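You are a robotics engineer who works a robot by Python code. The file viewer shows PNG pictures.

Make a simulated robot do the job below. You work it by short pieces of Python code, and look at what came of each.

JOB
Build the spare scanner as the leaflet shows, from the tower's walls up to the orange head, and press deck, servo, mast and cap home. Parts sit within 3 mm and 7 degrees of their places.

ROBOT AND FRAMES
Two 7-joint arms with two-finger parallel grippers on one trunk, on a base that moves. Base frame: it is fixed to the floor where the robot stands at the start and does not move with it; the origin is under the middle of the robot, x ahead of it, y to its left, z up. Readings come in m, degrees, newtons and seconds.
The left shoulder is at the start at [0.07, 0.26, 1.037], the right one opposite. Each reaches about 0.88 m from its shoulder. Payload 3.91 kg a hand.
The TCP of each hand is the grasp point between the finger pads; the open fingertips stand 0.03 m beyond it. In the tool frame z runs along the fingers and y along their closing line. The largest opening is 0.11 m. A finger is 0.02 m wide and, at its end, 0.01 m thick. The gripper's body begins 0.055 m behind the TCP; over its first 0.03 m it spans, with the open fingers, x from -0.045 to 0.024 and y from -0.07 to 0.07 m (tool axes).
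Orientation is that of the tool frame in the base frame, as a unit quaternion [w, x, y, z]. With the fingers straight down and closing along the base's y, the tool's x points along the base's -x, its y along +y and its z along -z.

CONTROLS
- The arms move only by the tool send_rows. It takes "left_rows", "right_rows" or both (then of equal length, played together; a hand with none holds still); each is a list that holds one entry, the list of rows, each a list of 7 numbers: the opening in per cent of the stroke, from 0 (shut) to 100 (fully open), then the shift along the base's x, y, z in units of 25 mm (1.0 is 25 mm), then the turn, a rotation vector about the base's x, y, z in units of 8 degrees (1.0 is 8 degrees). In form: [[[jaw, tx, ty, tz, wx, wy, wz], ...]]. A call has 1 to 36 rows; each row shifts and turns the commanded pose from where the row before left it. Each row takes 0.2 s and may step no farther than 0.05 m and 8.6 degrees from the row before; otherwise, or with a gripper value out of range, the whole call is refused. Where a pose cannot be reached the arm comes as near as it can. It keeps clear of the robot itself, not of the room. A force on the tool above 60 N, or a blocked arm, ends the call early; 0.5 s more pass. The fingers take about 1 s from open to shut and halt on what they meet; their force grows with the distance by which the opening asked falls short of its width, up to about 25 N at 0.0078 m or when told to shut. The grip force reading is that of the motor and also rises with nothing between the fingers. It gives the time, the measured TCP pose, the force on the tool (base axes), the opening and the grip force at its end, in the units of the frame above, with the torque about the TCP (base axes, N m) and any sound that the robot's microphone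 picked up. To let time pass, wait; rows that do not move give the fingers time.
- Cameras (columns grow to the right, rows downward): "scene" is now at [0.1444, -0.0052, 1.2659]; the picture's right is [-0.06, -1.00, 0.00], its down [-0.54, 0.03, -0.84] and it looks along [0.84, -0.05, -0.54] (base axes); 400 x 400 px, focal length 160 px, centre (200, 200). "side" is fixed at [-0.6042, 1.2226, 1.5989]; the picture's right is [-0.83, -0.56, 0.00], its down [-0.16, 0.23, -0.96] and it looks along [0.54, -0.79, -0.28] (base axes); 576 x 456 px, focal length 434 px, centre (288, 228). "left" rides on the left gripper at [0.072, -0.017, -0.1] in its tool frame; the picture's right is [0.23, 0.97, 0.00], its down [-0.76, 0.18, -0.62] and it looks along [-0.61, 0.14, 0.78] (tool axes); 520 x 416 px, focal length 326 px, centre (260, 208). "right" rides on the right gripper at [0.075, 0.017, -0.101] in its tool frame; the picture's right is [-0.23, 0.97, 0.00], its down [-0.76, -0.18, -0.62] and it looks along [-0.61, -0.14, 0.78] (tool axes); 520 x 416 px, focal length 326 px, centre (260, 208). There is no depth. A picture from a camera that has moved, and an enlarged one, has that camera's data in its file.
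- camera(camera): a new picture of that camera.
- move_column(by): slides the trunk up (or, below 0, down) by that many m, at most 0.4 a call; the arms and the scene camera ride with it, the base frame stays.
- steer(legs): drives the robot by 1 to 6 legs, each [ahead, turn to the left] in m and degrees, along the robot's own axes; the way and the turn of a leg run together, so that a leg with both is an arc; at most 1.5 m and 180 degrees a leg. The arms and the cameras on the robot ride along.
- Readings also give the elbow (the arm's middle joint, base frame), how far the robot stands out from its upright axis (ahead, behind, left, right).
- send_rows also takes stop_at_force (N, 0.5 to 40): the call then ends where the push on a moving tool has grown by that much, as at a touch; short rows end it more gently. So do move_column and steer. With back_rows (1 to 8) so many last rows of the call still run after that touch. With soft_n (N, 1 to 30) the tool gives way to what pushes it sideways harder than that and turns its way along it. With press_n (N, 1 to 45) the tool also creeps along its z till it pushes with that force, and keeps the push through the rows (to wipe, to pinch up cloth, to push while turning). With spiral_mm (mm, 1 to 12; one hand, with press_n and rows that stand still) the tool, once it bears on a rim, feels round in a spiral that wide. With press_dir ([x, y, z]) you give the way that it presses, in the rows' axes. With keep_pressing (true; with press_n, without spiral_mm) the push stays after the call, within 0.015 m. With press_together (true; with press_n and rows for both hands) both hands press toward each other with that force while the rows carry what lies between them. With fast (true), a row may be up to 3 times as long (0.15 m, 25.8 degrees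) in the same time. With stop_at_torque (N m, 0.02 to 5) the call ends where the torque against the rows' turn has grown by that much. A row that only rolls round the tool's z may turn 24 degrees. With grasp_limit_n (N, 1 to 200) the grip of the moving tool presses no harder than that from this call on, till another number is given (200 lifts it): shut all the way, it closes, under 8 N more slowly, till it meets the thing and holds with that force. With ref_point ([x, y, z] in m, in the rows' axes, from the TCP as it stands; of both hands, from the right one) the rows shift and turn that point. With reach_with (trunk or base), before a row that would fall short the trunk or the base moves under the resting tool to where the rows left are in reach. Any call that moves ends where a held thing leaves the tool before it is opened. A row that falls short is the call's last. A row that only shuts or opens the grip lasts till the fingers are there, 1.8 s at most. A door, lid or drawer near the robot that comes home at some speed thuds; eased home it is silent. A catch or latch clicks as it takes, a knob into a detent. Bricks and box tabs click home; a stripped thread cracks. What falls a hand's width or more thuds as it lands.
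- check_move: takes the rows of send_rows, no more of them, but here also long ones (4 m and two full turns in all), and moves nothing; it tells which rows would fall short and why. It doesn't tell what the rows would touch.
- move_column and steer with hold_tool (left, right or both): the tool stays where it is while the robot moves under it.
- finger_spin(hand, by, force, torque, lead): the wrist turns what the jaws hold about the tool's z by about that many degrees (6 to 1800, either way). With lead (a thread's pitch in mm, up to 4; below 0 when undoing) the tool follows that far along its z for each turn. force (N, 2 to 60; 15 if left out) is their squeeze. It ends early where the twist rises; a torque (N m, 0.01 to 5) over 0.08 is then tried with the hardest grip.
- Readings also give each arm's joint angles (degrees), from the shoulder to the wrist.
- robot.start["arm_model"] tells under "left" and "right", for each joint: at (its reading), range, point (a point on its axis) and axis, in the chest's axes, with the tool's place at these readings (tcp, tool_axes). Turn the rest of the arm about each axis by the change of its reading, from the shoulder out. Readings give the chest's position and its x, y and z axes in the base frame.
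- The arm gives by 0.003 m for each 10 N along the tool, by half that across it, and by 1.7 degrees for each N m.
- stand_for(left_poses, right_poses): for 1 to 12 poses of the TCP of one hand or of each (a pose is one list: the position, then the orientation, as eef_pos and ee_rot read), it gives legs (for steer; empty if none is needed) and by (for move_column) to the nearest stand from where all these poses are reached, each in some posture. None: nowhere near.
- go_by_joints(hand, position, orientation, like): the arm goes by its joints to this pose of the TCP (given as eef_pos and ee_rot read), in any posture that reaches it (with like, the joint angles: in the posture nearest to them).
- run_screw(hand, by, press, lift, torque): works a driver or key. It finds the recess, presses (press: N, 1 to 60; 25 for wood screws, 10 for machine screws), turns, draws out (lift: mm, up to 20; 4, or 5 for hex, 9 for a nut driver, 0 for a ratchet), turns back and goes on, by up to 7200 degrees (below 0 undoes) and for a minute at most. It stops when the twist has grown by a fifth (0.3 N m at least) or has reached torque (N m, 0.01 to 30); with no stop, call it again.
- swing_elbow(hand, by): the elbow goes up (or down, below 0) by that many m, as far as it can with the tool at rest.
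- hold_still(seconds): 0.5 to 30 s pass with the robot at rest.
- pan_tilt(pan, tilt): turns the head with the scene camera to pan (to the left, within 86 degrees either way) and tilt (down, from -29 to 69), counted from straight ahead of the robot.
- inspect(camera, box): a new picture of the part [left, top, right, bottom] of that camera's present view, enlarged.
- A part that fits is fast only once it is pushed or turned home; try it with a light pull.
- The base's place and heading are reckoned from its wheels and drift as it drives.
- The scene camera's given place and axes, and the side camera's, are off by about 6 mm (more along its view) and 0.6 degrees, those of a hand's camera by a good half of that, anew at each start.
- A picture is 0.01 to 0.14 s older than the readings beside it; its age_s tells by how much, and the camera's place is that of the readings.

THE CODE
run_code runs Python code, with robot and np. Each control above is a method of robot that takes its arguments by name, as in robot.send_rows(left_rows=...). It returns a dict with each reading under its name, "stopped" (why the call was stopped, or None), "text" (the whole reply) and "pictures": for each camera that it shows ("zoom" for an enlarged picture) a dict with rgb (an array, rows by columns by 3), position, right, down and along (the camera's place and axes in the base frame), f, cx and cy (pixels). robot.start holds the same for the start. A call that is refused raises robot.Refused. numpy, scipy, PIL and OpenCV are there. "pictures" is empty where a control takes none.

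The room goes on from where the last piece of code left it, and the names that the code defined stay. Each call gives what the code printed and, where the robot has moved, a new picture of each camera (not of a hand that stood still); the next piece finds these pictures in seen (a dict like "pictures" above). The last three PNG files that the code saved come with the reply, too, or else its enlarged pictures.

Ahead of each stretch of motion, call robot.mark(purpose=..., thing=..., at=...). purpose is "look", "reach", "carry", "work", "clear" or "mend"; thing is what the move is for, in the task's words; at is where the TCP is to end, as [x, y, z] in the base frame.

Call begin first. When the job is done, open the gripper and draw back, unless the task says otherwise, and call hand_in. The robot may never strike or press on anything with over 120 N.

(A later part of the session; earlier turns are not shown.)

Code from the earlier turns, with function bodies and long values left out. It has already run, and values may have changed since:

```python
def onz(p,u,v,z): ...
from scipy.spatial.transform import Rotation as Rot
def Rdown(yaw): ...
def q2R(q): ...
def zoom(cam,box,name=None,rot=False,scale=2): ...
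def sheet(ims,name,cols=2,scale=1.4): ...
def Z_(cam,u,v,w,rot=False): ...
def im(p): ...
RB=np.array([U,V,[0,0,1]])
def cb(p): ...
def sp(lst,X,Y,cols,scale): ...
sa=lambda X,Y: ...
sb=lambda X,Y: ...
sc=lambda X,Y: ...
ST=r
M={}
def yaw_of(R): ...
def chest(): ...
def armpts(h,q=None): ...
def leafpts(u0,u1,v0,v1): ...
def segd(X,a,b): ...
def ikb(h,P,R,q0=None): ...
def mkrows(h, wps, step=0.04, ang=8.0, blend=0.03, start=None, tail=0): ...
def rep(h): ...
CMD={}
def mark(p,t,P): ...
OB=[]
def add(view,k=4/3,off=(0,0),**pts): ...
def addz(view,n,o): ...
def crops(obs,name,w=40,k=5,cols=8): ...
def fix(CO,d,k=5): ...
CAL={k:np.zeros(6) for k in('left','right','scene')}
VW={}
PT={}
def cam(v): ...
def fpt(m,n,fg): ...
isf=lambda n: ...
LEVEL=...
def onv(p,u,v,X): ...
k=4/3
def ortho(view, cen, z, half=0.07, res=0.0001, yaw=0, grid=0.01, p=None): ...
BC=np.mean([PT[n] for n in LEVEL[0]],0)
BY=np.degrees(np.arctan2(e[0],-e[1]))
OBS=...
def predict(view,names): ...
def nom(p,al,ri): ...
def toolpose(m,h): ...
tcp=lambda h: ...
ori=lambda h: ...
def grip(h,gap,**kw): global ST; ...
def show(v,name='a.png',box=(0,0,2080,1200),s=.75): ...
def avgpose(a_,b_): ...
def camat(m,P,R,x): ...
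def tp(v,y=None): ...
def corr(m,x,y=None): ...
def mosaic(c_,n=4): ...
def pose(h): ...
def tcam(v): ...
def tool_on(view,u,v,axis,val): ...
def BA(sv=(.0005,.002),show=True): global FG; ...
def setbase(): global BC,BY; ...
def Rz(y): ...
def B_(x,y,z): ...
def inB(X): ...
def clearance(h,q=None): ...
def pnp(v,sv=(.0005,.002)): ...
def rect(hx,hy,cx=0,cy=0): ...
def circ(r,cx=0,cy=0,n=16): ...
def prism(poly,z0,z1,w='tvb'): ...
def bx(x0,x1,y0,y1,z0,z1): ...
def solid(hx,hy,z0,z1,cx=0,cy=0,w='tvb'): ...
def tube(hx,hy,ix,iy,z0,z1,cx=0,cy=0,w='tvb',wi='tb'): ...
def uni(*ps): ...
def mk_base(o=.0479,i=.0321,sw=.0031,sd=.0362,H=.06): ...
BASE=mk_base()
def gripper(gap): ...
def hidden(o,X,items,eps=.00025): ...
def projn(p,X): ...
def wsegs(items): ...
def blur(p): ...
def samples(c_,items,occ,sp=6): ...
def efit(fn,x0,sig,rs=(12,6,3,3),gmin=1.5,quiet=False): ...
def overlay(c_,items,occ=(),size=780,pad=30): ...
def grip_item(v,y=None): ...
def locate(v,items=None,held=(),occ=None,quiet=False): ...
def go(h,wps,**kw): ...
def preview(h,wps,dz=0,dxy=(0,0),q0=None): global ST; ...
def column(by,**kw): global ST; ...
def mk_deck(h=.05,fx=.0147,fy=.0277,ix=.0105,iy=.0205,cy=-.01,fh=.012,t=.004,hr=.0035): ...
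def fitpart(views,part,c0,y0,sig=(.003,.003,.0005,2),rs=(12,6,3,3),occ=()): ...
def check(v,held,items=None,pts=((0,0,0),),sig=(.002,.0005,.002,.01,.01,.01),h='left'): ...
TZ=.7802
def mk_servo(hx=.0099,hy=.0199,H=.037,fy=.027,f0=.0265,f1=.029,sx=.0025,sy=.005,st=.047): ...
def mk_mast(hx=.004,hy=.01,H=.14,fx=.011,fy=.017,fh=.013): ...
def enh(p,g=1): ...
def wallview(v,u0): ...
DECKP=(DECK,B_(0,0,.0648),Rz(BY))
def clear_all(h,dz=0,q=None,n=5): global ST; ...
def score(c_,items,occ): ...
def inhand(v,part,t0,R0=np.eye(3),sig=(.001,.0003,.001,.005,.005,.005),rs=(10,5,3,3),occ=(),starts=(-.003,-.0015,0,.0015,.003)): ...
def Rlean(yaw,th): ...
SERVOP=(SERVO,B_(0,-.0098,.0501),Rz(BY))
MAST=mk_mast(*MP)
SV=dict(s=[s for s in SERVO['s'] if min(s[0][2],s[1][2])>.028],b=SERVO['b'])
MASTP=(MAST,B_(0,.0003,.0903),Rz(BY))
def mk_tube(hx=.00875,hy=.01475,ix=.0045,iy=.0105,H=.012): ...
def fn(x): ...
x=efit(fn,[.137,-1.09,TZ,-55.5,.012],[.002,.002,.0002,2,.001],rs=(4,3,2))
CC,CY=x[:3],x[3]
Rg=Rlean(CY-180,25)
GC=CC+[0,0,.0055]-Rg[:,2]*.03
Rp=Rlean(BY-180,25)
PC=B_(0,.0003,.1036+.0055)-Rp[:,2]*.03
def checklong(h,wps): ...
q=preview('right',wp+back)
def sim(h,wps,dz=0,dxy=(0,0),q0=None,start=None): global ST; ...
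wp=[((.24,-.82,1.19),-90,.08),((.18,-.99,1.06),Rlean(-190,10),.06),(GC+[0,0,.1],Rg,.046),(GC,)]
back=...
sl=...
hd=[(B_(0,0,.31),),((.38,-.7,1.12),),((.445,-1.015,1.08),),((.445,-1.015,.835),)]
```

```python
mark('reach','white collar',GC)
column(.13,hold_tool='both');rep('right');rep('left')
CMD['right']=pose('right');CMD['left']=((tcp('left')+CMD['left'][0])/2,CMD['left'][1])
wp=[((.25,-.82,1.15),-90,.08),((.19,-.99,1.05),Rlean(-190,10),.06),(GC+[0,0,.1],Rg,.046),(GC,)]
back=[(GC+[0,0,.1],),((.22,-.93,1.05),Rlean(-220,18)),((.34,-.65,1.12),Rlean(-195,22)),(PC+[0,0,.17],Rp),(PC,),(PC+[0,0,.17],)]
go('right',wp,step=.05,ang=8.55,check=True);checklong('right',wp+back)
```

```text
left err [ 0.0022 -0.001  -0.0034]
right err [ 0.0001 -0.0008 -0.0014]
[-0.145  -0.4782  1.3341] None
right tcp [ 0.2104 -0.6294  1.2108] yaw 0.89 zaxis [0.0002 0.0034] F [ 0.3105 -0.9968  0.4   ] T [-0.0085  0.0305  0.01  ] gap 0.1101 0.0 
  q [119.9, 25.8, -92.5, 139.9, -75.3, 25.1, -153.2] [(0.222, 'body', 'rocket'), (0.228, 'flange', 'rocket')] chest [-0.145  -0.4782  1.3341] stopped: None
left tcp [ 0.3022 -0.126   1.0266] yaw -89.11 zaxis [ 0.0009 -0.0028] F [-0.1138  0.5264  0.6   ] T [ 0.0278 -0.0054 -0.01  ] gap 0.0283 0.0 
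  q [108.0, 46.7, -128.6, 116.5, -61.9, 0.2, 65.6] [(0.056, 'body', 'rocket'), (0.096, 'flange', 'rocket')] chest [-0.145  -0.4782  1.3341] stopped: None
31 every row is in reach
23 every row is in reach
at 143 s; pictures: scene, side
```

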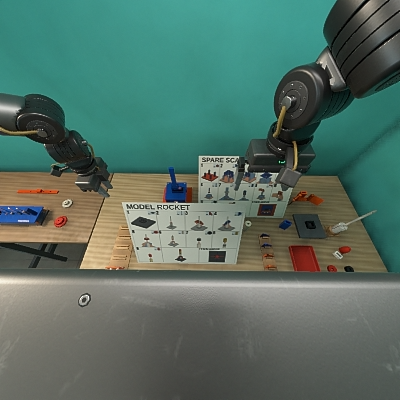

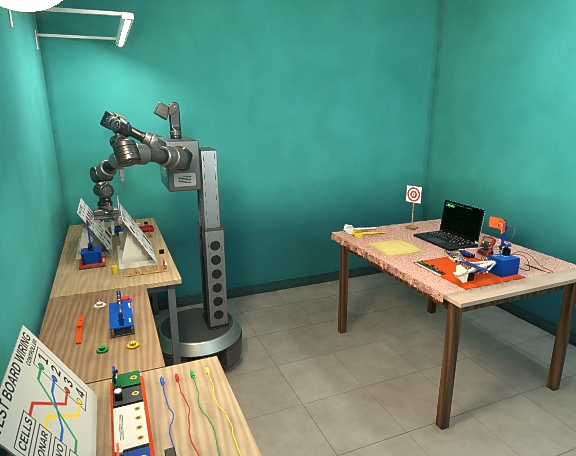

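```python
go('right',wp[:1],ang=8.4)
M['R4']=mosaic('right');show('R4')
go('right',wp[1:3],ang=8.4,blend=.02)
M['R5']=mosaic('right');show('R5','b.png')
```

```text
right tcp [ 0.2502 -0.8193  1.1498] yaw -90.21 zaxis [-0.0015 -0.0035] F [ 0.1388 -0.027  -0.9   ] T [-0.0139  0.0027 -0.03  ] gap 0.081 0.1 
  q [125.0, 54.3, -119.8, 134.2, -76.2, 13.8, -102.6] [(0.205, 'upper', 'wall2'), (0.215, 'fore', 'wall2')] chest [-0.1449 -0.4778  1.3345] stopped: None
  >> ["right joints allow a turn about the tool's z of: [270.0, -70.0]"]
  err [ 0.0002  0.0007 -0.0002]
right tcp [ 0.1294 -1.0783  0.9144] yaw 124.05 zaxis [ 0.241  -0.3465] F [-0.1678  0.2487  0.7   ] T [-0.0139  0.0027  0.01  ] gap 0.0472 0.1 
  q [74.7, 94.3, -122.5, 119.1, -35.4, -43.5, -22.7] [(0.098, 'body', 'rod'), (0.102, 'cam', 'rod')] chest [-0.1461 -0.4775  1.3368] stopped: None
  >> ["right joints allow a turn about the tool's z of: [190.0, -150.0]"]
  err [-0.0005 -0.0001  0.0015]
at 151 s; pictures: scene, right, side, a.png, b.png
```

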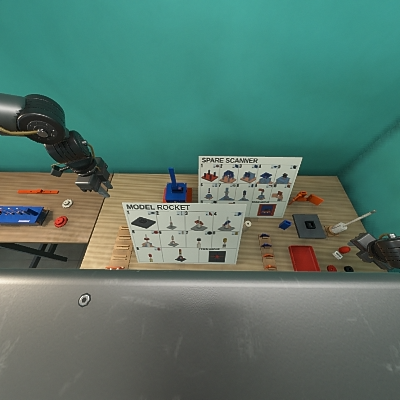

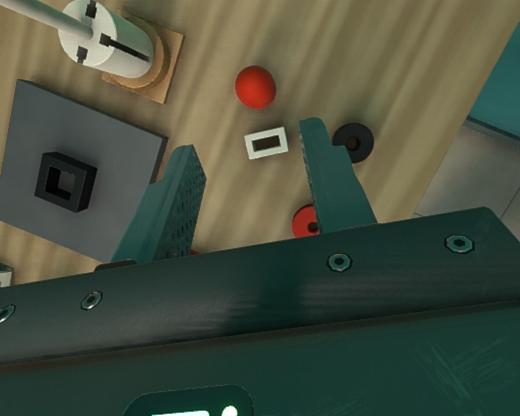

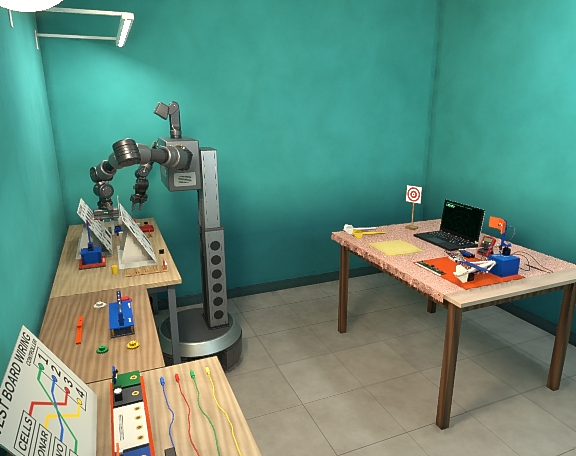

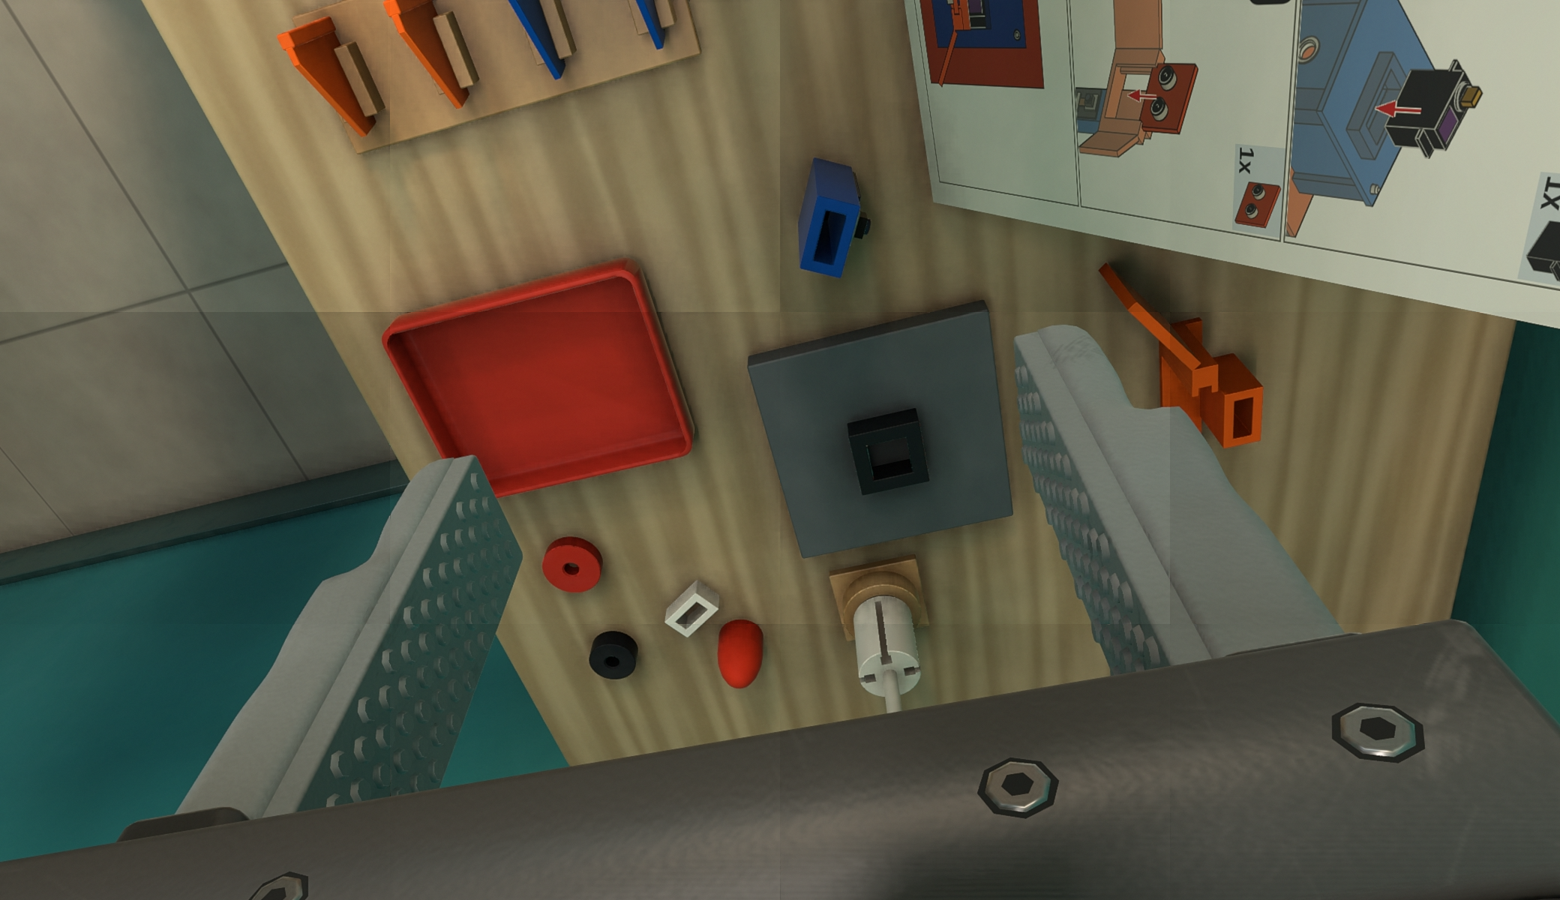

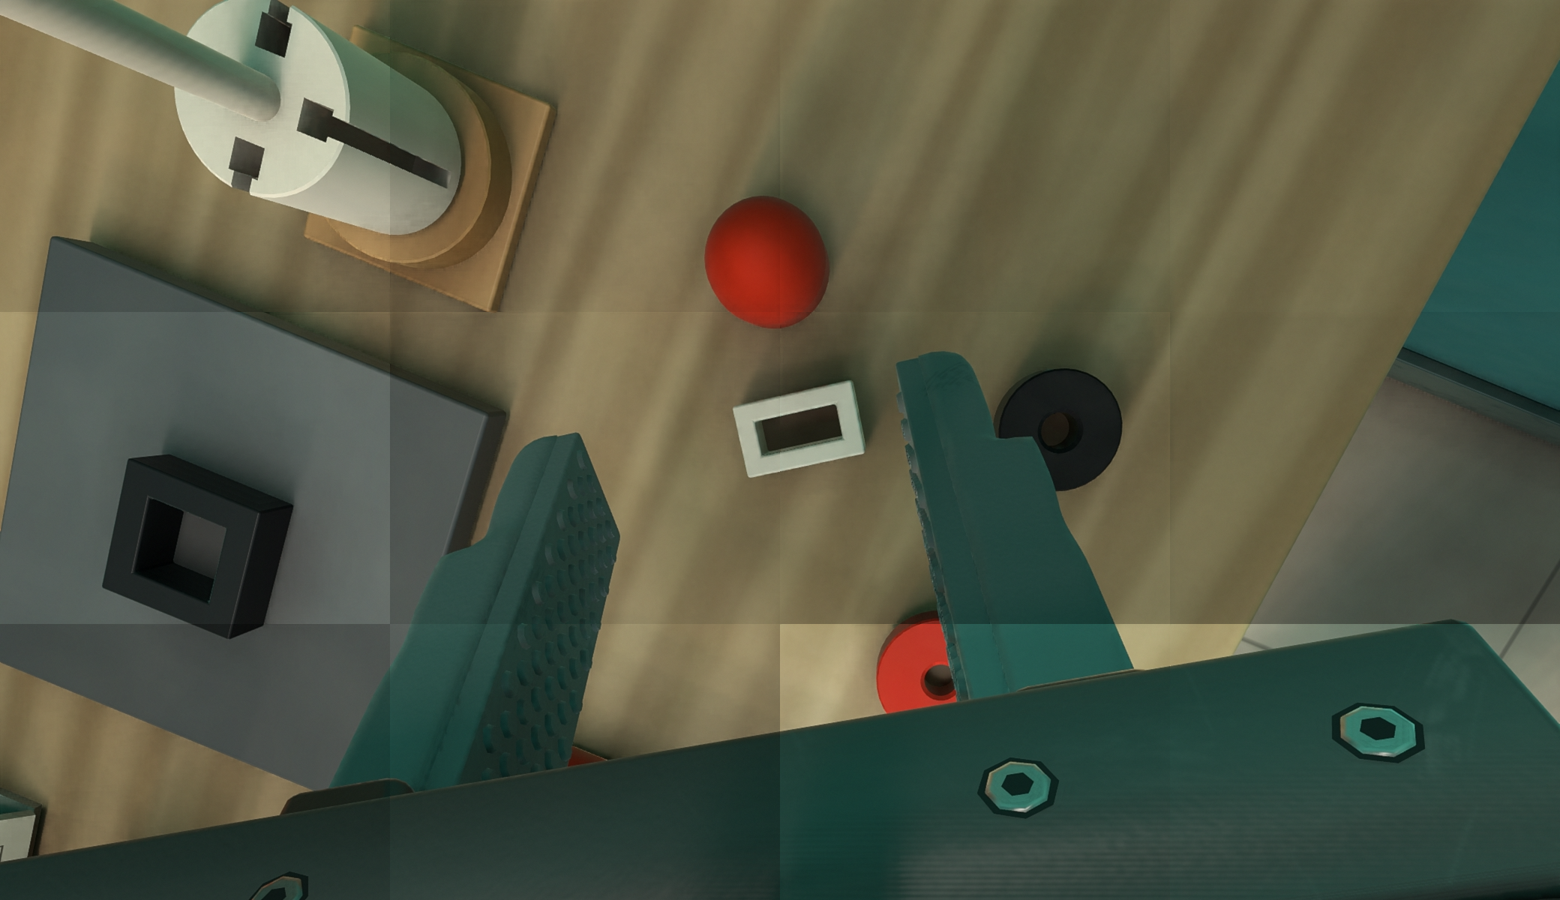

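```python
add('R4',padNL=(748,366),padFL=(987,309),padFR=(1013,515),padNR=(803,557),skNL=(850,436),skFL=(920,421),skFR=(929,481),skNR=(862,495),c1=(699,593),c2=(719,606),c3=(686,637),c4=(665,622),fPN=(1014,338),fMN=(474,455),fMF=(523,557),slNL=(818,198),slFL=(859,204),slFR=(841,277),slNR=(800,270))
add('R5',padNR=(490,414),padFR=(52,237),skFR=(128,459),skNR=(259,513),skNL=(229,638),skFL=(102,586),c1=(749,478),c2=(733,408),c3=(852,380),c4=(865,453),fPN=(896,363),fMN=(579,432),fMF=(621,537))
add('R0',padNL=(191,183),padFL=(303,388),padFR=(133,429))
add('S0',1,padFL=(1220,819),padFR=(1328,820),padNR=(1371,926),padNL=(1253,925))
OB[:]=[o for o in OB if (o[0],o[1]) not in(('R0','fPF'),('S0','W4R'),('S0','W3R'),('L1','deckFR'))]
CO=[o for o in OB if o[0] in('R4','R5') or o[1].startswith('pad')];crops(CO,'a.png')
```

```text
at 151 s; pictures: a.png
```

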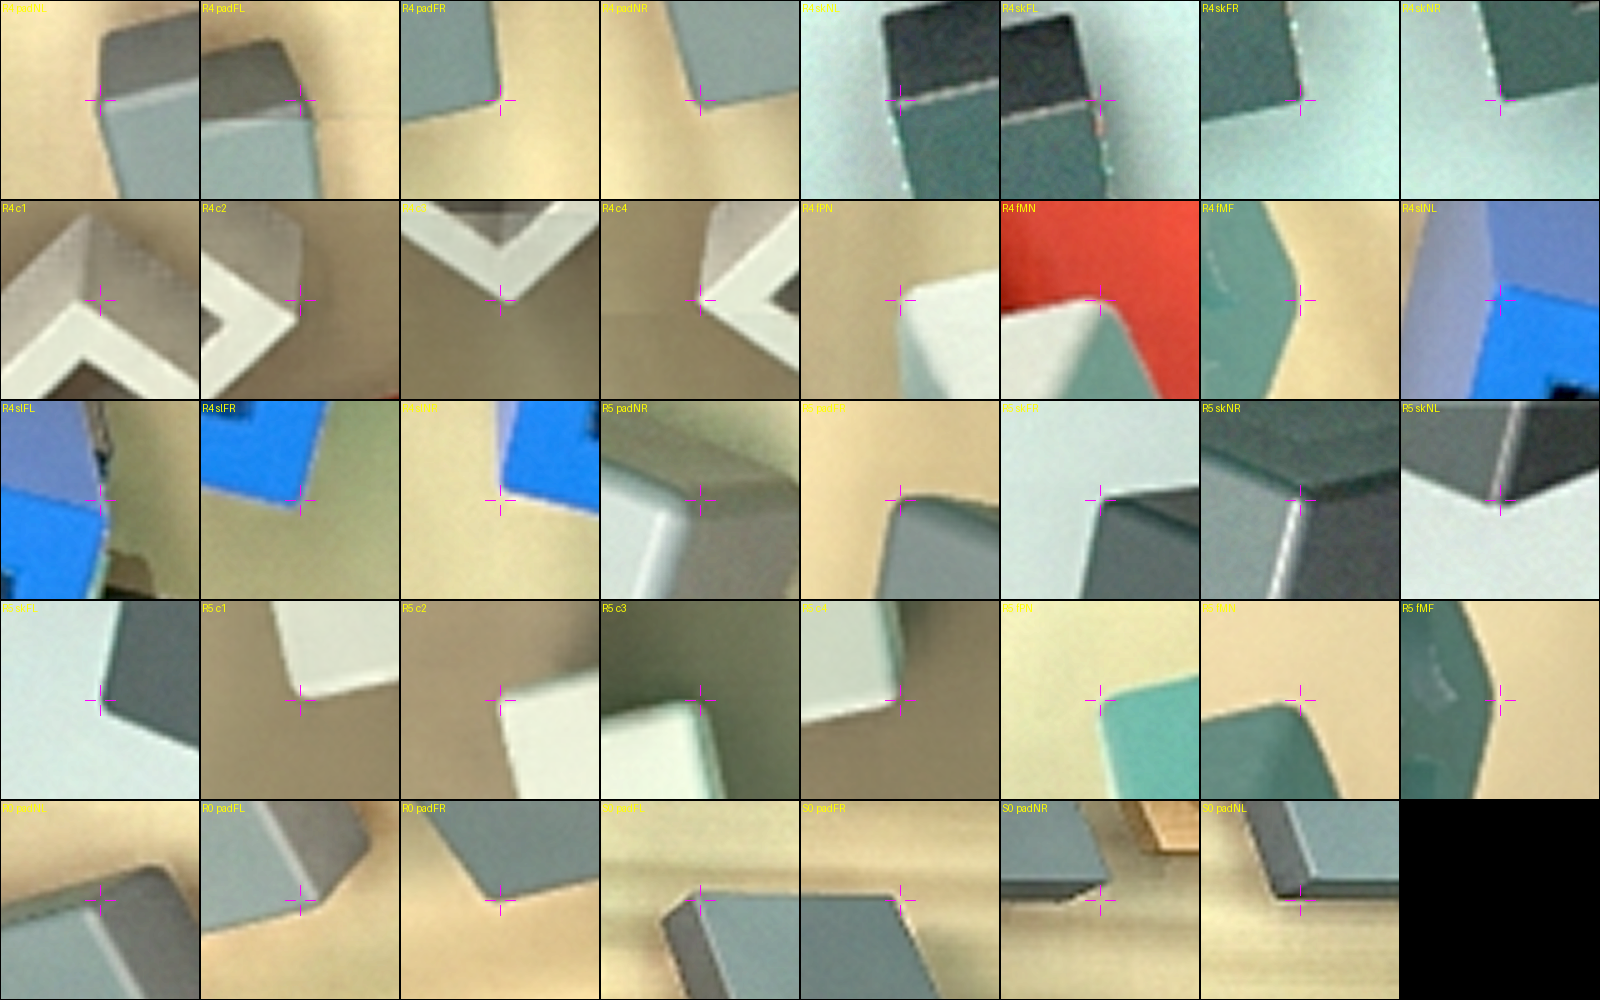

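```python
fix(CO,[(-3,2),(10,2),(2,3),(-2,10),(-3,2),(-7,0),(3,4),(-2,5),(-18,2),(0,20),(8,7),(-4,2),(0,-10),(12,-3),(2,-8),(-5,-15),(10,12),(-1,11),(0,-11),(-14,8),(-3,-5),(2,-3),(2,-9),(-5,7),(0,10),(-5,2),(-4,-5),(0,-2),(4,5),(-3,-2),(-2,2),(-3,0),(-9,5),(18,6),(-10,4),(-6,-8),(-6,-5),(11,-18),(13,-20)])
LEVEL+=[['padNL','padFL','padFR','padNR'],['skNL','skFL','skFR','skNR'],['c1','c2','c3','c4']]
import copy;keep=copy.deepcopy((CAL,VW,PT))
BA(show=['baseFL','pinL','padNL','padFR','c1','c3','slNL','slFR','wingB'])
CAL['left']=keep[0]['left'];VW.update({v:x for v,x in keep[1].items() if v[0]=='L'})
cc=np.array([PT['c%d'%i] for i in(1,2,3,4)]);e=cc[0]+cc[1]-cc[2]-cc[3];CY=np.degrees(np.arctan2(e[1],e[0]))-90
def fn(x): return [(cam(v),[(mk_tube(*x[4:]),x[:3],Rz(x[3]))],[]) for v in('R4','R5')]
x=efit(fn,[*cc.mean(0)[:2],cc.mean(0)[2]-.012,CY,.00875,.01475,.0045,.0105,.012],[.002,.002,.001,2]+[.0005]*4+[.001],rs=(4,3,2));CC,CY=x[:3],x[3];CP=x[4:];COLLAR=mk_tube(*CP)
sheet([overlay(*s,size=600) for s in fn(x)],'a.png',scale=1)
print(tp('R5')[0]-CMD['right'][0],np.degrees(Rot.from_matrix(tp('R5')[1]@CMD['right'][1].T).as_rotvec()))
print('cone',Rz(CY).T@(onz(cam('R5'),768*k,266*k,.79)-CC))
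```

```text
rms 0.43295362621070016 fg [0.0098 0.0301 0.0008] []
left [-2.1644  0.0184 -9.9458] [ 0.411  -0.0586  0.4402] sd [0.2 0.4 0.6]
right [ 4.6179  5.1616 -0.7187] [0.2586 0.0081 0.0496] sd [0.3 0.4 0.6]
scene [6.0449 2.0322 9.6533] [ 0.1839 -0.024  -0.5464] sd [1.7 2.3 1. ]
baseFL [ 0.3392 -0.2834  0.7949] [0.3 0.3 0.8]
pinL [ 0.447  -0.3141  0.8652] [0.3 0.3 0.7]
padNL [ 0.2093 -0.9421  0.795 ] [0.5 0.5 1.2]
padFR [ 0.3302 -1.06    0.795 ] [0.7 0.6 1.2]
c1 [ 0.144  -1.0721  0.793 ] [0.5 0.5 1.4]
c3 [ 0.1293 -1.1041  0.793 ] [0.5 0.6 1.4]
slNL [ 0.2611 -0.8588  0.8423] [0.5 0.6 1.4]
slFR [ 0.2637 -0.8934  0.8423] [0.5 0.7 1.4]
wingB [ 0.3881 -1.0896  0.7788] [1.3 2.1 2.3]
n [72, 217] med res 0.27 x [  0.13676  -1.08795   0.78025 -55.2239    0.00901   0.01492   0.00421
   0.01031   0.01263] sd [0.00005 0.00005 0.00046 0.26574 0.00005 0.00007 0.00006 0.0001  0.0005 ]
[-0.0004 -0.0001  0.0014] [ 0.1924 -0.2515 -0.2177]
cone [ 0.0396 -0.0008  0.0098]
at 151 s; pictures: a.png
```

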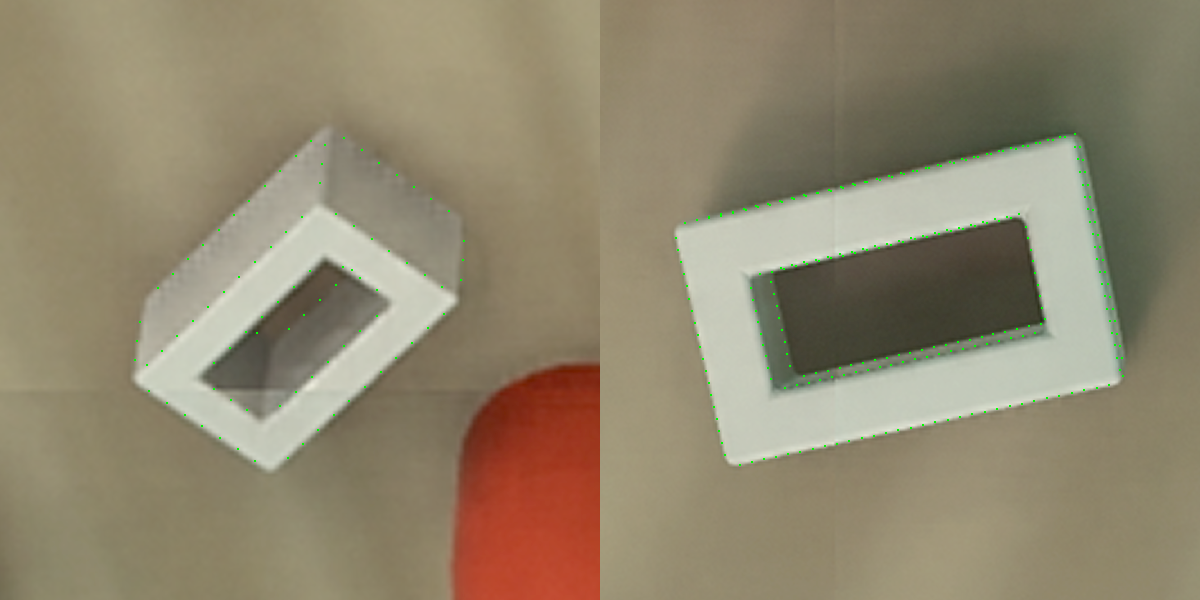

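```python
CMD['right']=(CMD['right'][0]+[-.0002,0,.0007],Rot.from_rotvec(np.radians([.1,-.1,-.2])).as_matrix()@CMD['right'][1])
Rg=Rlean(CY-180,25);GC=CC+Rz(CY)@[.001,0,.0058]-Rg[:,2]*.03
go('right',[(GC+[0,0,.02],Rg)],step=.03)
M['R6']=mosaic('right')
C2,CY2,sc_=fitpart(['R6'],COLLAR,CC,CY,sig=(.003,.003,.001,2));print(C2-CC,CY2-CY)
sheet([overlay(*sc_[0],size=600)],'a.png',cols=1,scale=1)
```

```text
right tcp [ 0.1283 -1.0778  0.8331] yaw 124.75 zaxis [ 0.2407 -0.3444] F [0.081  0.4165 0.1   ] T [-0.0027 -0.0139  0.02  ] gap 0.0472 0.0 
  q [57.2, 82.9, -123.0, 107.8, -14.5, -42.9, -26.3] [(0.095, 'cam', 'rod'), (0.099, 'body', 'rod')] chest [-0.1459 -0.4778  1.337 ] stopped: None
  >> ["right joints allow a turn about the tool's z of: [200.0, -150.0]"]
  err [-0.0018  0.0006 -0.0002]
n [312] med res 0.44 x [  0.13615  -1.08843   0.78056 -55.23608] sd [0.00004 0.00004 0.0003  0.1667 ]
[-0.0006 -0.0005  0.0003] -0.012179421295861914
at 152 s; pictures: scene, right, side, a.png
```

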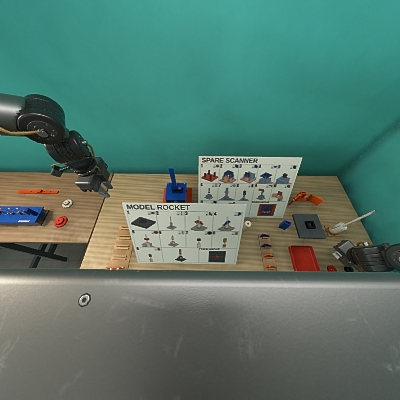

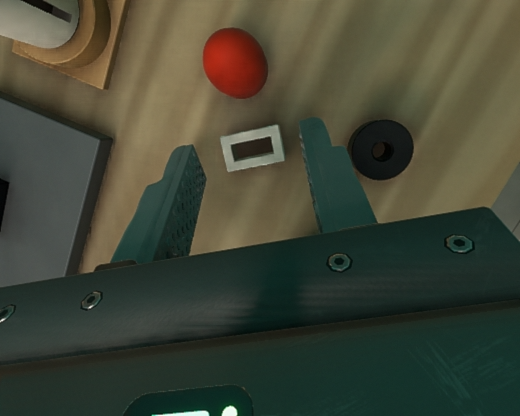

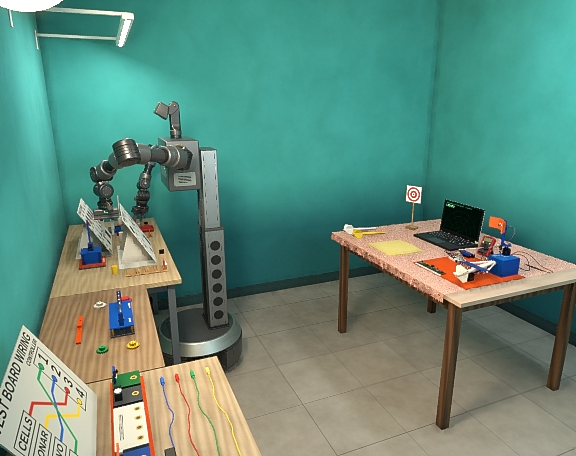

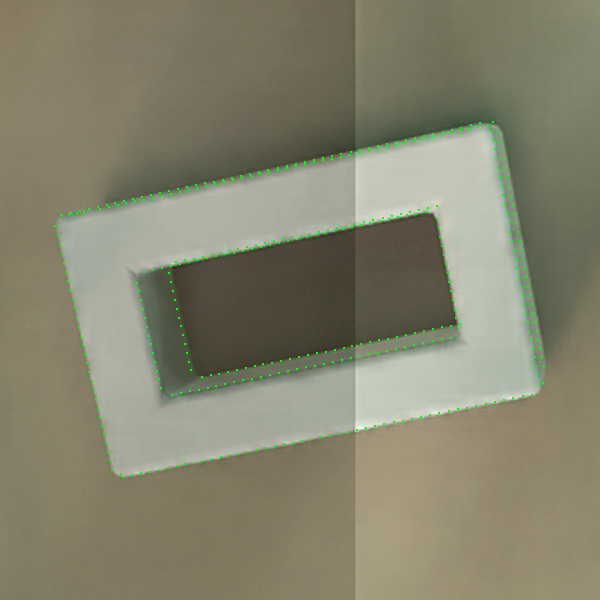

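```python
CMD['right']=(CMD['right'][0]+[-.001,.0009,-.0003],CMD['right'][1])
go('right',[(GC,None,.041)],step=.008)
M['R7']=mosaic('right');C2,CY2,sc_=fitpart(['R7'],COLLAR,CC,CY,sig=(.003,.003,.001,2));P,R=tp('R7');hC0=(COLLAR,R.T@(C2-P),R.T@Rz(CY2));print(hC0[1])
assert abs(hC0[1][1])<.003 and score(*sc_[0])>10
grip('right',0)
assert .027<ST['right_finger_gap']<.031
PC=B_(0,.0003,.1036)-Rp@(hC0[1]*[1,0,1])
mark('carry','white collar',PC)
go('right',[(GC+[0,0,.1],),((.22,-.93,1.05),Rlean(-220,18)),((.34,-.65,1.12),Rlean(-195,22)),(PC+[0,-.04,.18],Rp),(PC+[0,0,.165],),(PC+[0,0,.152],)],blend=.02)
go('right',[(PC+[0,0,.136],)],step=.006)
MS=dict(s=MAST['s'],b=MAST['b']);TOWER=[(BASE,BC,Rz(BY)),DECKP,(SV,*SERVOP[1:]),MASTP]
hC,P,R=check('R8',(COLLAR,hC0[1]*[1,0,1],hC0[2]),items=TOWER,sig=(.001,.0005,.001,.005,.01,.005),h='right')
```

```text
right tcp [ 0.1318 -1.0789  0.8143] yaw 124.85 zaxis [ 0.2429 -0.3508] F [0.4415 0.4184 0.6   ] T [ 0.0112 -0.0166 -0.01  ] gap 0.0418 0.0 
  q [54.9, 79.8, -123.7, 104.4, -11.7, -42.6, -25.9] [(0.093, 'cam', 'rod'), (0.097, 'body', 'rod')] chest [-0.1459 -0.4778  1.3369] stopped: None
  >> ["right joints allow a turn about the tool's z of: [200.0, -150.0]"]
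  err [ 0.0017 -0.0006  0.0011]
n [312] med res 0.28 x [  0.13722  -1.08807   0.78094 -55.23455] sd [0.00004 0.00004 0.00025 0.13387]
[-0.0047  0.0008  0.0347]
right tcp [ 0.1303 -1.0793  0.8147] yaw 124.89 zaxis [ 0.2404 -0.3513] F [-0.2237  0.3316  0.7   ] T [-0.0027 -0.0139  0.02  ] gap 0.0288 25.1 
  q [54.8, 79.8, -123.7, 104.4, -11.6, -42.6, -26.0] [(0.094, 'cam', 'rod'), (0.098, 'body', 'rod')] chest [-0.146  -0.4776  1.3369] stopped: None
  >> ["right joints allow a turn about the tool's z of: [200.0, -150.0]"]
right tcp [ 0.3942 -0.3572  1.0855] yaw -178.50 zaxis [0.4228 0.0041] F [-0.4243  1.5232  0.1   ] T [-0.0168  0.0249  0.03  ] gap 0.0288 25.4 
  q [106.0, -20.6, -115.0, 78.0, -67.1, -3.8, 9.2] [(0.117, 'body', 'rocket'), (0.134, 'body', 'scanner')] chest [-0.1451 -0.4766  1.3366] stopped: None
  >> ["right joints allow a turn about the tool's z of: [170.0, -50.0]"]
  err [-0.0017 -0.0005  0.0014]
right tcp [ 0.3957 -0.3563  1.069 ] yaw -178.49 zaxis [0.4227 0.0039] F [-0.3836 -0.8619 -0.5   ] T [-0.0054 -0.0278  0.01  ] gap 0.0288 25.2 
  q [104.1, -20.9, -116.3, 77.0, -66.2, -5.0, 8.7] [(0.109, 'body', 'rocket'), (0.12, 'body', 'scanner')] chest [-0.1451 -0.476   1.3366] stopped: None
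  >> ["right joints allow a turn about the tool's z of: [170.0, -40.0]"]
  err [-0.0002  0.0004  0.0009]
in hand [-0.004   0.0002  0.0342] [-0.1148  0.2741  0.0031] [6.3, 10.0, 22.9, 22.8, 7.1]
n [578] med res 0.46 x [ 0.00052  0.00075 -0.00033 -0.00078  0.0011   0.0006 ] sd [0.00006 0.00011 0.00022 0.0005  0.00034 0.00088]
tcp [ 0.3963 -0.3555  1.0687] inB [-0.01    0.0014  0.2736] yaw-BY -179.74 z [0.4217 0.0034] P-cmd [0.3694 1.1237 0.6025]
part inB [array([0.0007, 0.001 , 0.2409])] rot [-0.4617  0.0414 -0.0395]
at 161 s; pictures: scene, right, side, a.png
```

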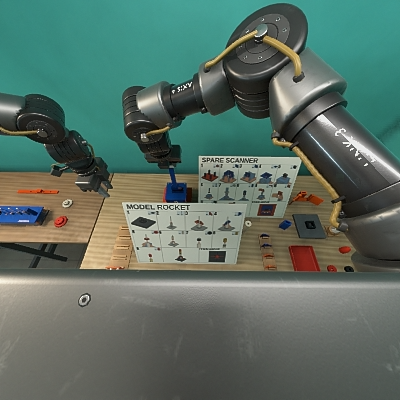

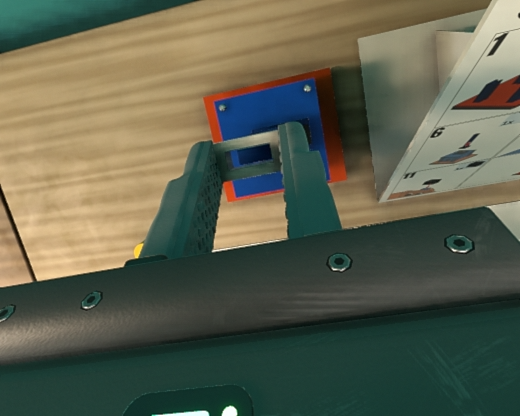

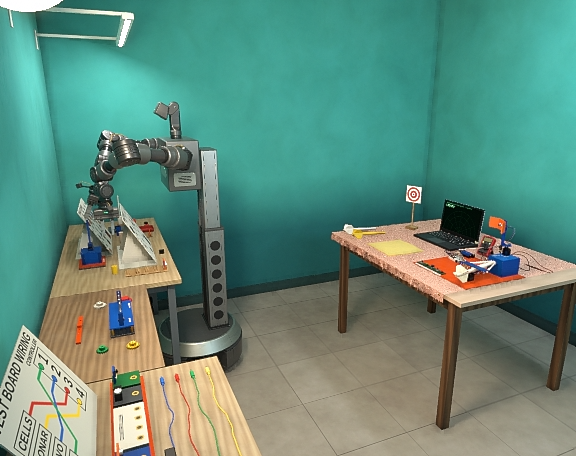

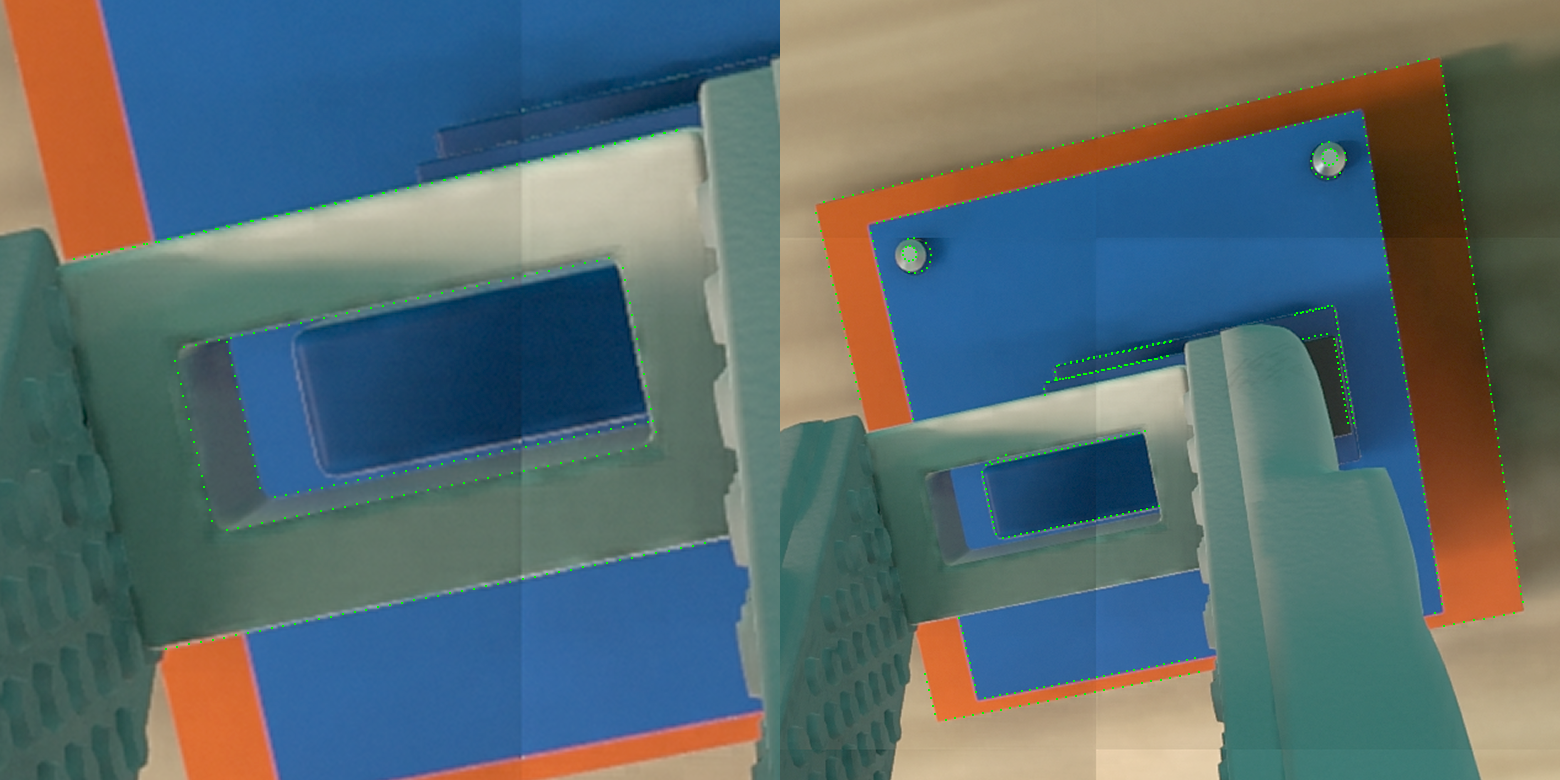

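```python
def servo_to(h,held,P,R,target,yaw=0,pt=(0,0,0),rg=.8):
    # command that puts the held part's point on target (base-plate frame), upright
    loc=held[1]+held[2]@np.array(pt);dR=Rot.from_rotvec(rg*Rot.from_matrix(Rz(BY+yaw)@(R@held[2]).T).as_rotvec()).as_matrix()
    Pn=B_(*target)-dR@R@loc;return CMD[h][0]+Pn-P,dR@CMD[h][1]
go('right',[servo_to('right',hC,P,R,(0,.0003,.232))],step=.004)
hC,P,R=check('R9',hC,items=TOWER,sig=(.001,.0005,.0005,.003,.005,.005),h='right')
```

```text
right tcp [ 0.3964 -0.3591  1.0599] yaw -178.76 zaxis [0.4211 0.0125] F [-0.8599  0.0231 -0.8   ] T [-0.0027 -0.0139  0.02  ] gap 0.0288 25.4 
  q [101.6, -19.9, -114.5, 76.8, -67.6, -7.8, 7.5] [(0.104, 'body', 'rocket'), (0.111, 'body', 'scanner')] chest [-0.1449 -0.4778  1.3353] stopped: None
  >> ["right joints allow a turn about the tool's z of: [170.0, -180.0]"]
  err [ 0.0013 -0.0015  0.0007]
in hand [-0.004   0.      0.0341] [-0.0365  0.0467 -0.0306] [6.0, 11.9, 21.8, 9.6, 6.5]
n [577] med res 0.46 x [ 0.00017  0.00179 -0.00043 -0.00073  0.00032  0.00062] sd [0.00006 0.00008 0.00021 0.00042 0.00031 0.00084]
tcp [ 0.3966 -0.3573  1.0594] inB [-0.0097 -0.0003  0.2643] yaw-BY -180.00 z [0.4208 0.0121] P-cmd [1.4232 0.3291 0.2723]
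part inB [array([ 0.001 , -0.0003,  0.2317])] rot [ 0.0442  0.0412 -0.0346]
at 162 s; pictures: scene, right, side, a.png
```

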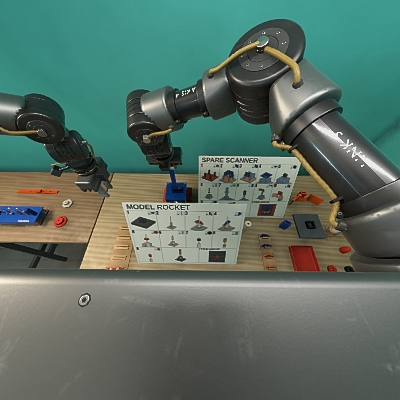

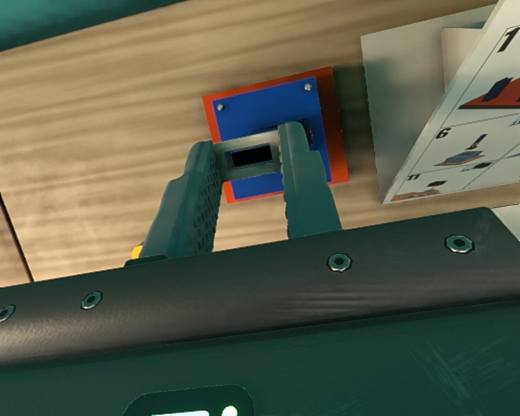

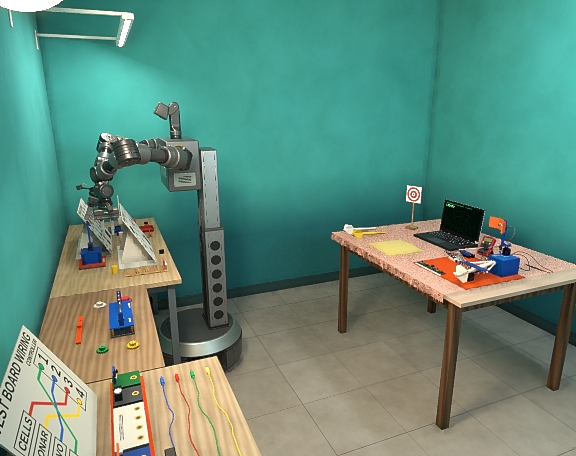

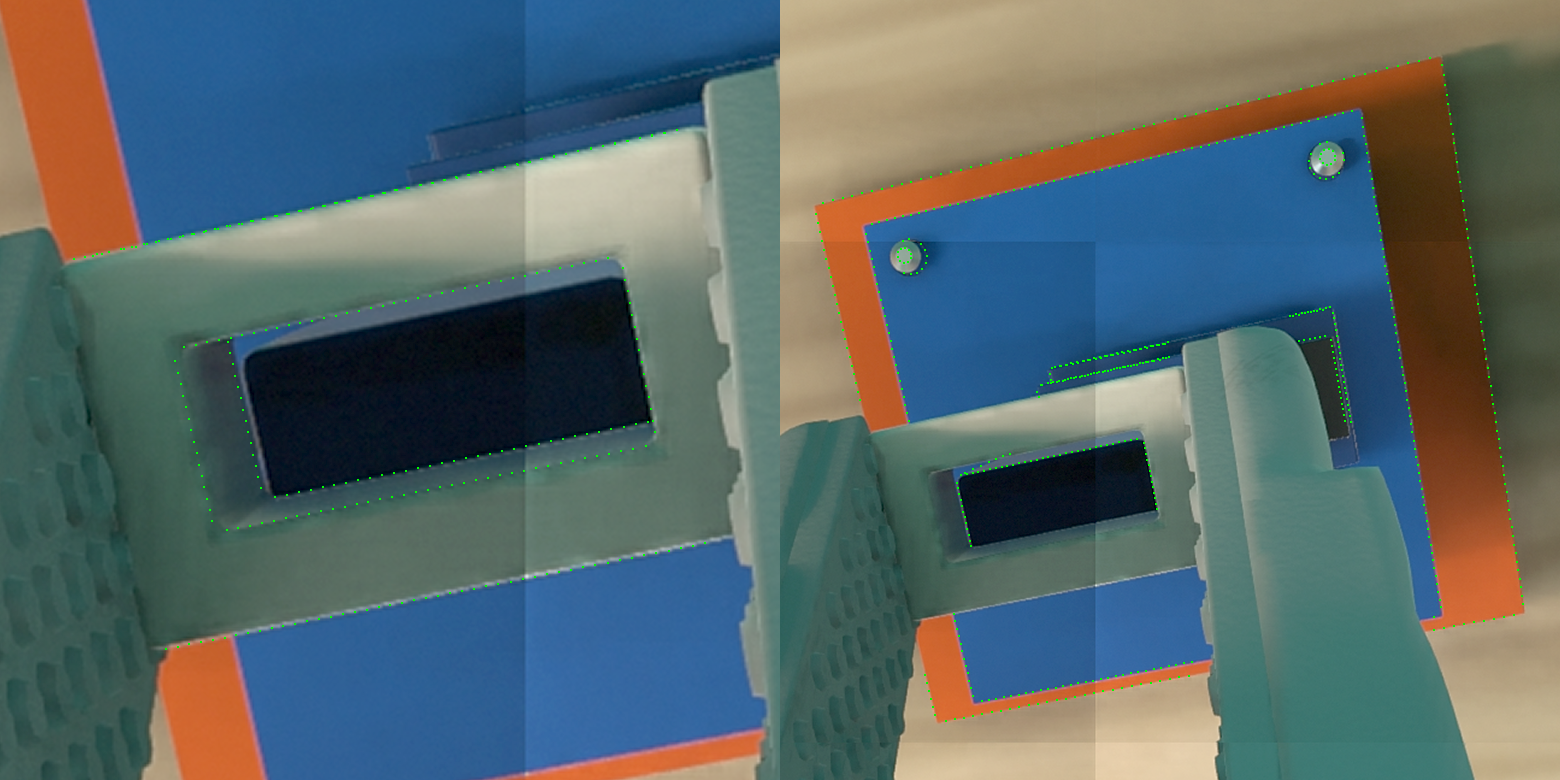

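```python
P0=CMD['right'][0]+Rz(BY)@[-.0009,.0005,0]
go('right',[(P0,)],tail=1)
go('right',[(P0+[0,0,-.02],)],step=.003,stop_at_force=5)
hC,P,R=check('R10',hC,items=TOWER,sig=(.001,.0005,.0005,.003,.005,.005),h='right')
```

```text
right tcp [ 0.395  -0.3584  1.0603] yaw -178.69 zaxis [0.4222 0.0126] F [0.831  0.1986 0.    ] T [-0.0168  0.0249 -0.01  ] gap 0.0288 25.0 
  q [101.6, -19.9, -114.5, 76.9, -67.7, -7.9, 7.7] [(0.104, 'body', 'rocket'), (0.112, 'body', 'scanner')] chest [-0.1452 -0.4775  1.3353] stopped: None
  >> ["right joints allow a turn about the tool's z of: [170.0, -180.0]"]
  err [ 0.0007 -0.0012  0.0012]
right tcp [ 0.3948 -0.358   1.0401] yaw -178.69 zaxis [0.4226 0.0104] F [ 0.3394 -1.2185  1.2   ] T [-0.0222 -0.0029 -0.01  ] gap 0.0288 25.0 
  q [99.4, -20.5, -115.9, 75.6, -66.6, -9.2, 7.2] [(0.095, 'body', 'rocket'), (0.101, 'body', 'scanner')] chest [-0.1453 -0.4775  1.3353] stopped: None
  >> ["right joints allow a turn about the tool's z of: [170.0, -180.0]"]
  err [ 0.0005 -0.0008  0.001 ]
in hand [-0.0038  0.      0.0338] [ 0.0159 -0.0129  0.0196] [9.1, 16.1, 20.9, 21.3, 7.5]
n [659] med res 0.54 x [ 0.00071  0.00167 -0.0004  -0.00006  0.00057  0.00057] sd [0.00004 0.00007 0.00019 0.00041 0.0003  0.00083]
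tcp [ 0.3955 -0.3563  1.0397] inB [-0.0108  0.0007  0.2447] yaw-BY -179.96 z [0.4221 0.0106] P-cmd [1.1973 0.8522 0.5831]
part inB [array([-0.    ,  0.0007,  0.2124])] rot [-0.0275 -0.0237 -0.0448]
at 164 s; pictures: scene, right, side, a.png
```

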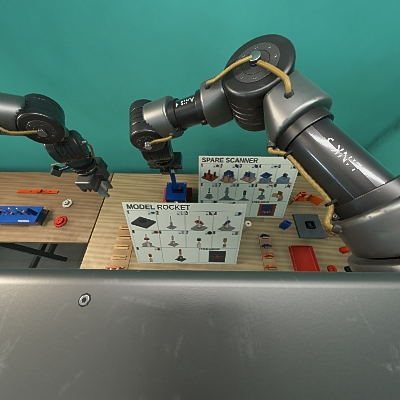

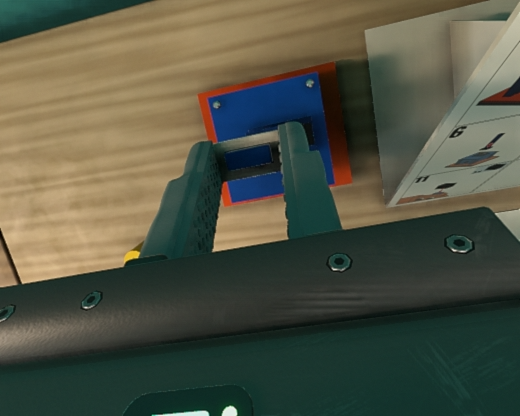

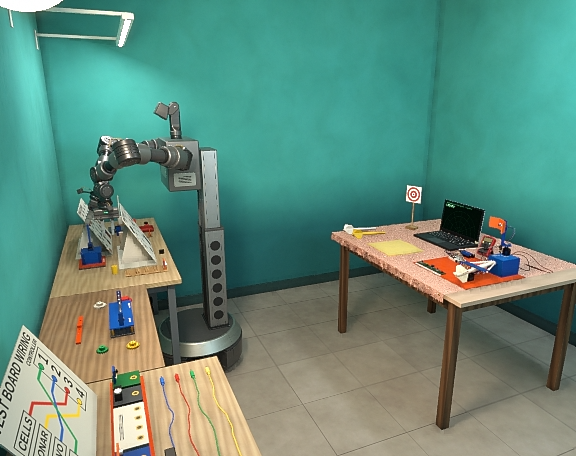

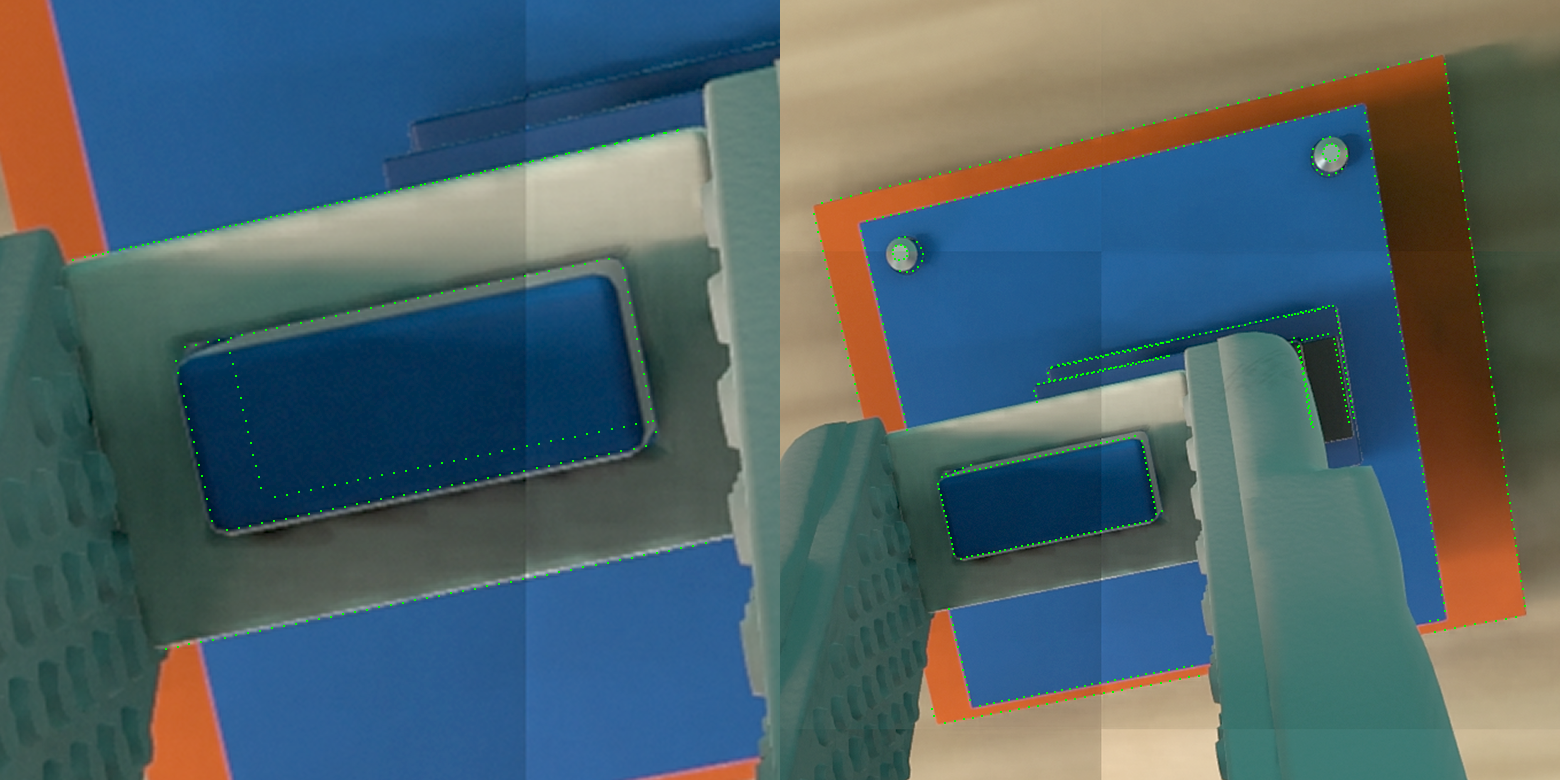

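```python
P0=CMD['right'][0]+[0,-.0003,-.1095]
rows,_,_=mkrows('right',[(P0,)],step=.005,start=CMD['right']);t_=robot.check_move(right_rows=[rows])['text'];print(t_)
if t_.startswith('every'):
    go('right',[(P0,)],step=.005,stop_at_force=6)
    print(inB(tcp('right')+ori('right')@hC[1]))
    sheet([im(zoom('side',[66,205,138,262])),im(zoom('side',[78,236,102,255]))],'a.png',scale=1.3)
```

```text
every row is in reach
right tcp [ 0.3955 -0.3577  0.9341] yaw -178.82 zaxis [0.4273 0.0102] F [-0.4685 -0.5572  1.    ] T [-0.011  -0.0195 -0.02  ] gap 0.0288 25.1 
  q [81.3, -20.1, -114.3, 63.7, -65.2, -23.3, -4.9] [(0.039, 'j6', 'rocket'), (0.049, 'j5', 'rocket')] chest [-0.1459 -0.4774  1.3368] stopped: stopped in row 23 (right hand): the force on the tool changed by as much as was asked; the commanded pose now lies on the row's line, as far along as the tool got
  >> ["right joints allow a turn about the tool's z of: [250.0, -170.0]", "stopped in row 23 (right hand): the force on the tool changed by as much as was asked; the commanded pose now lies on the row's line, as far along as the tool got"]
  err [ 0.0012 -0.0003  0.0044]
  (CMD z reset)
[ 0.0001 -0.0008  0.1068]
at 170 s; pictures: scene, right, side, a.png
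```

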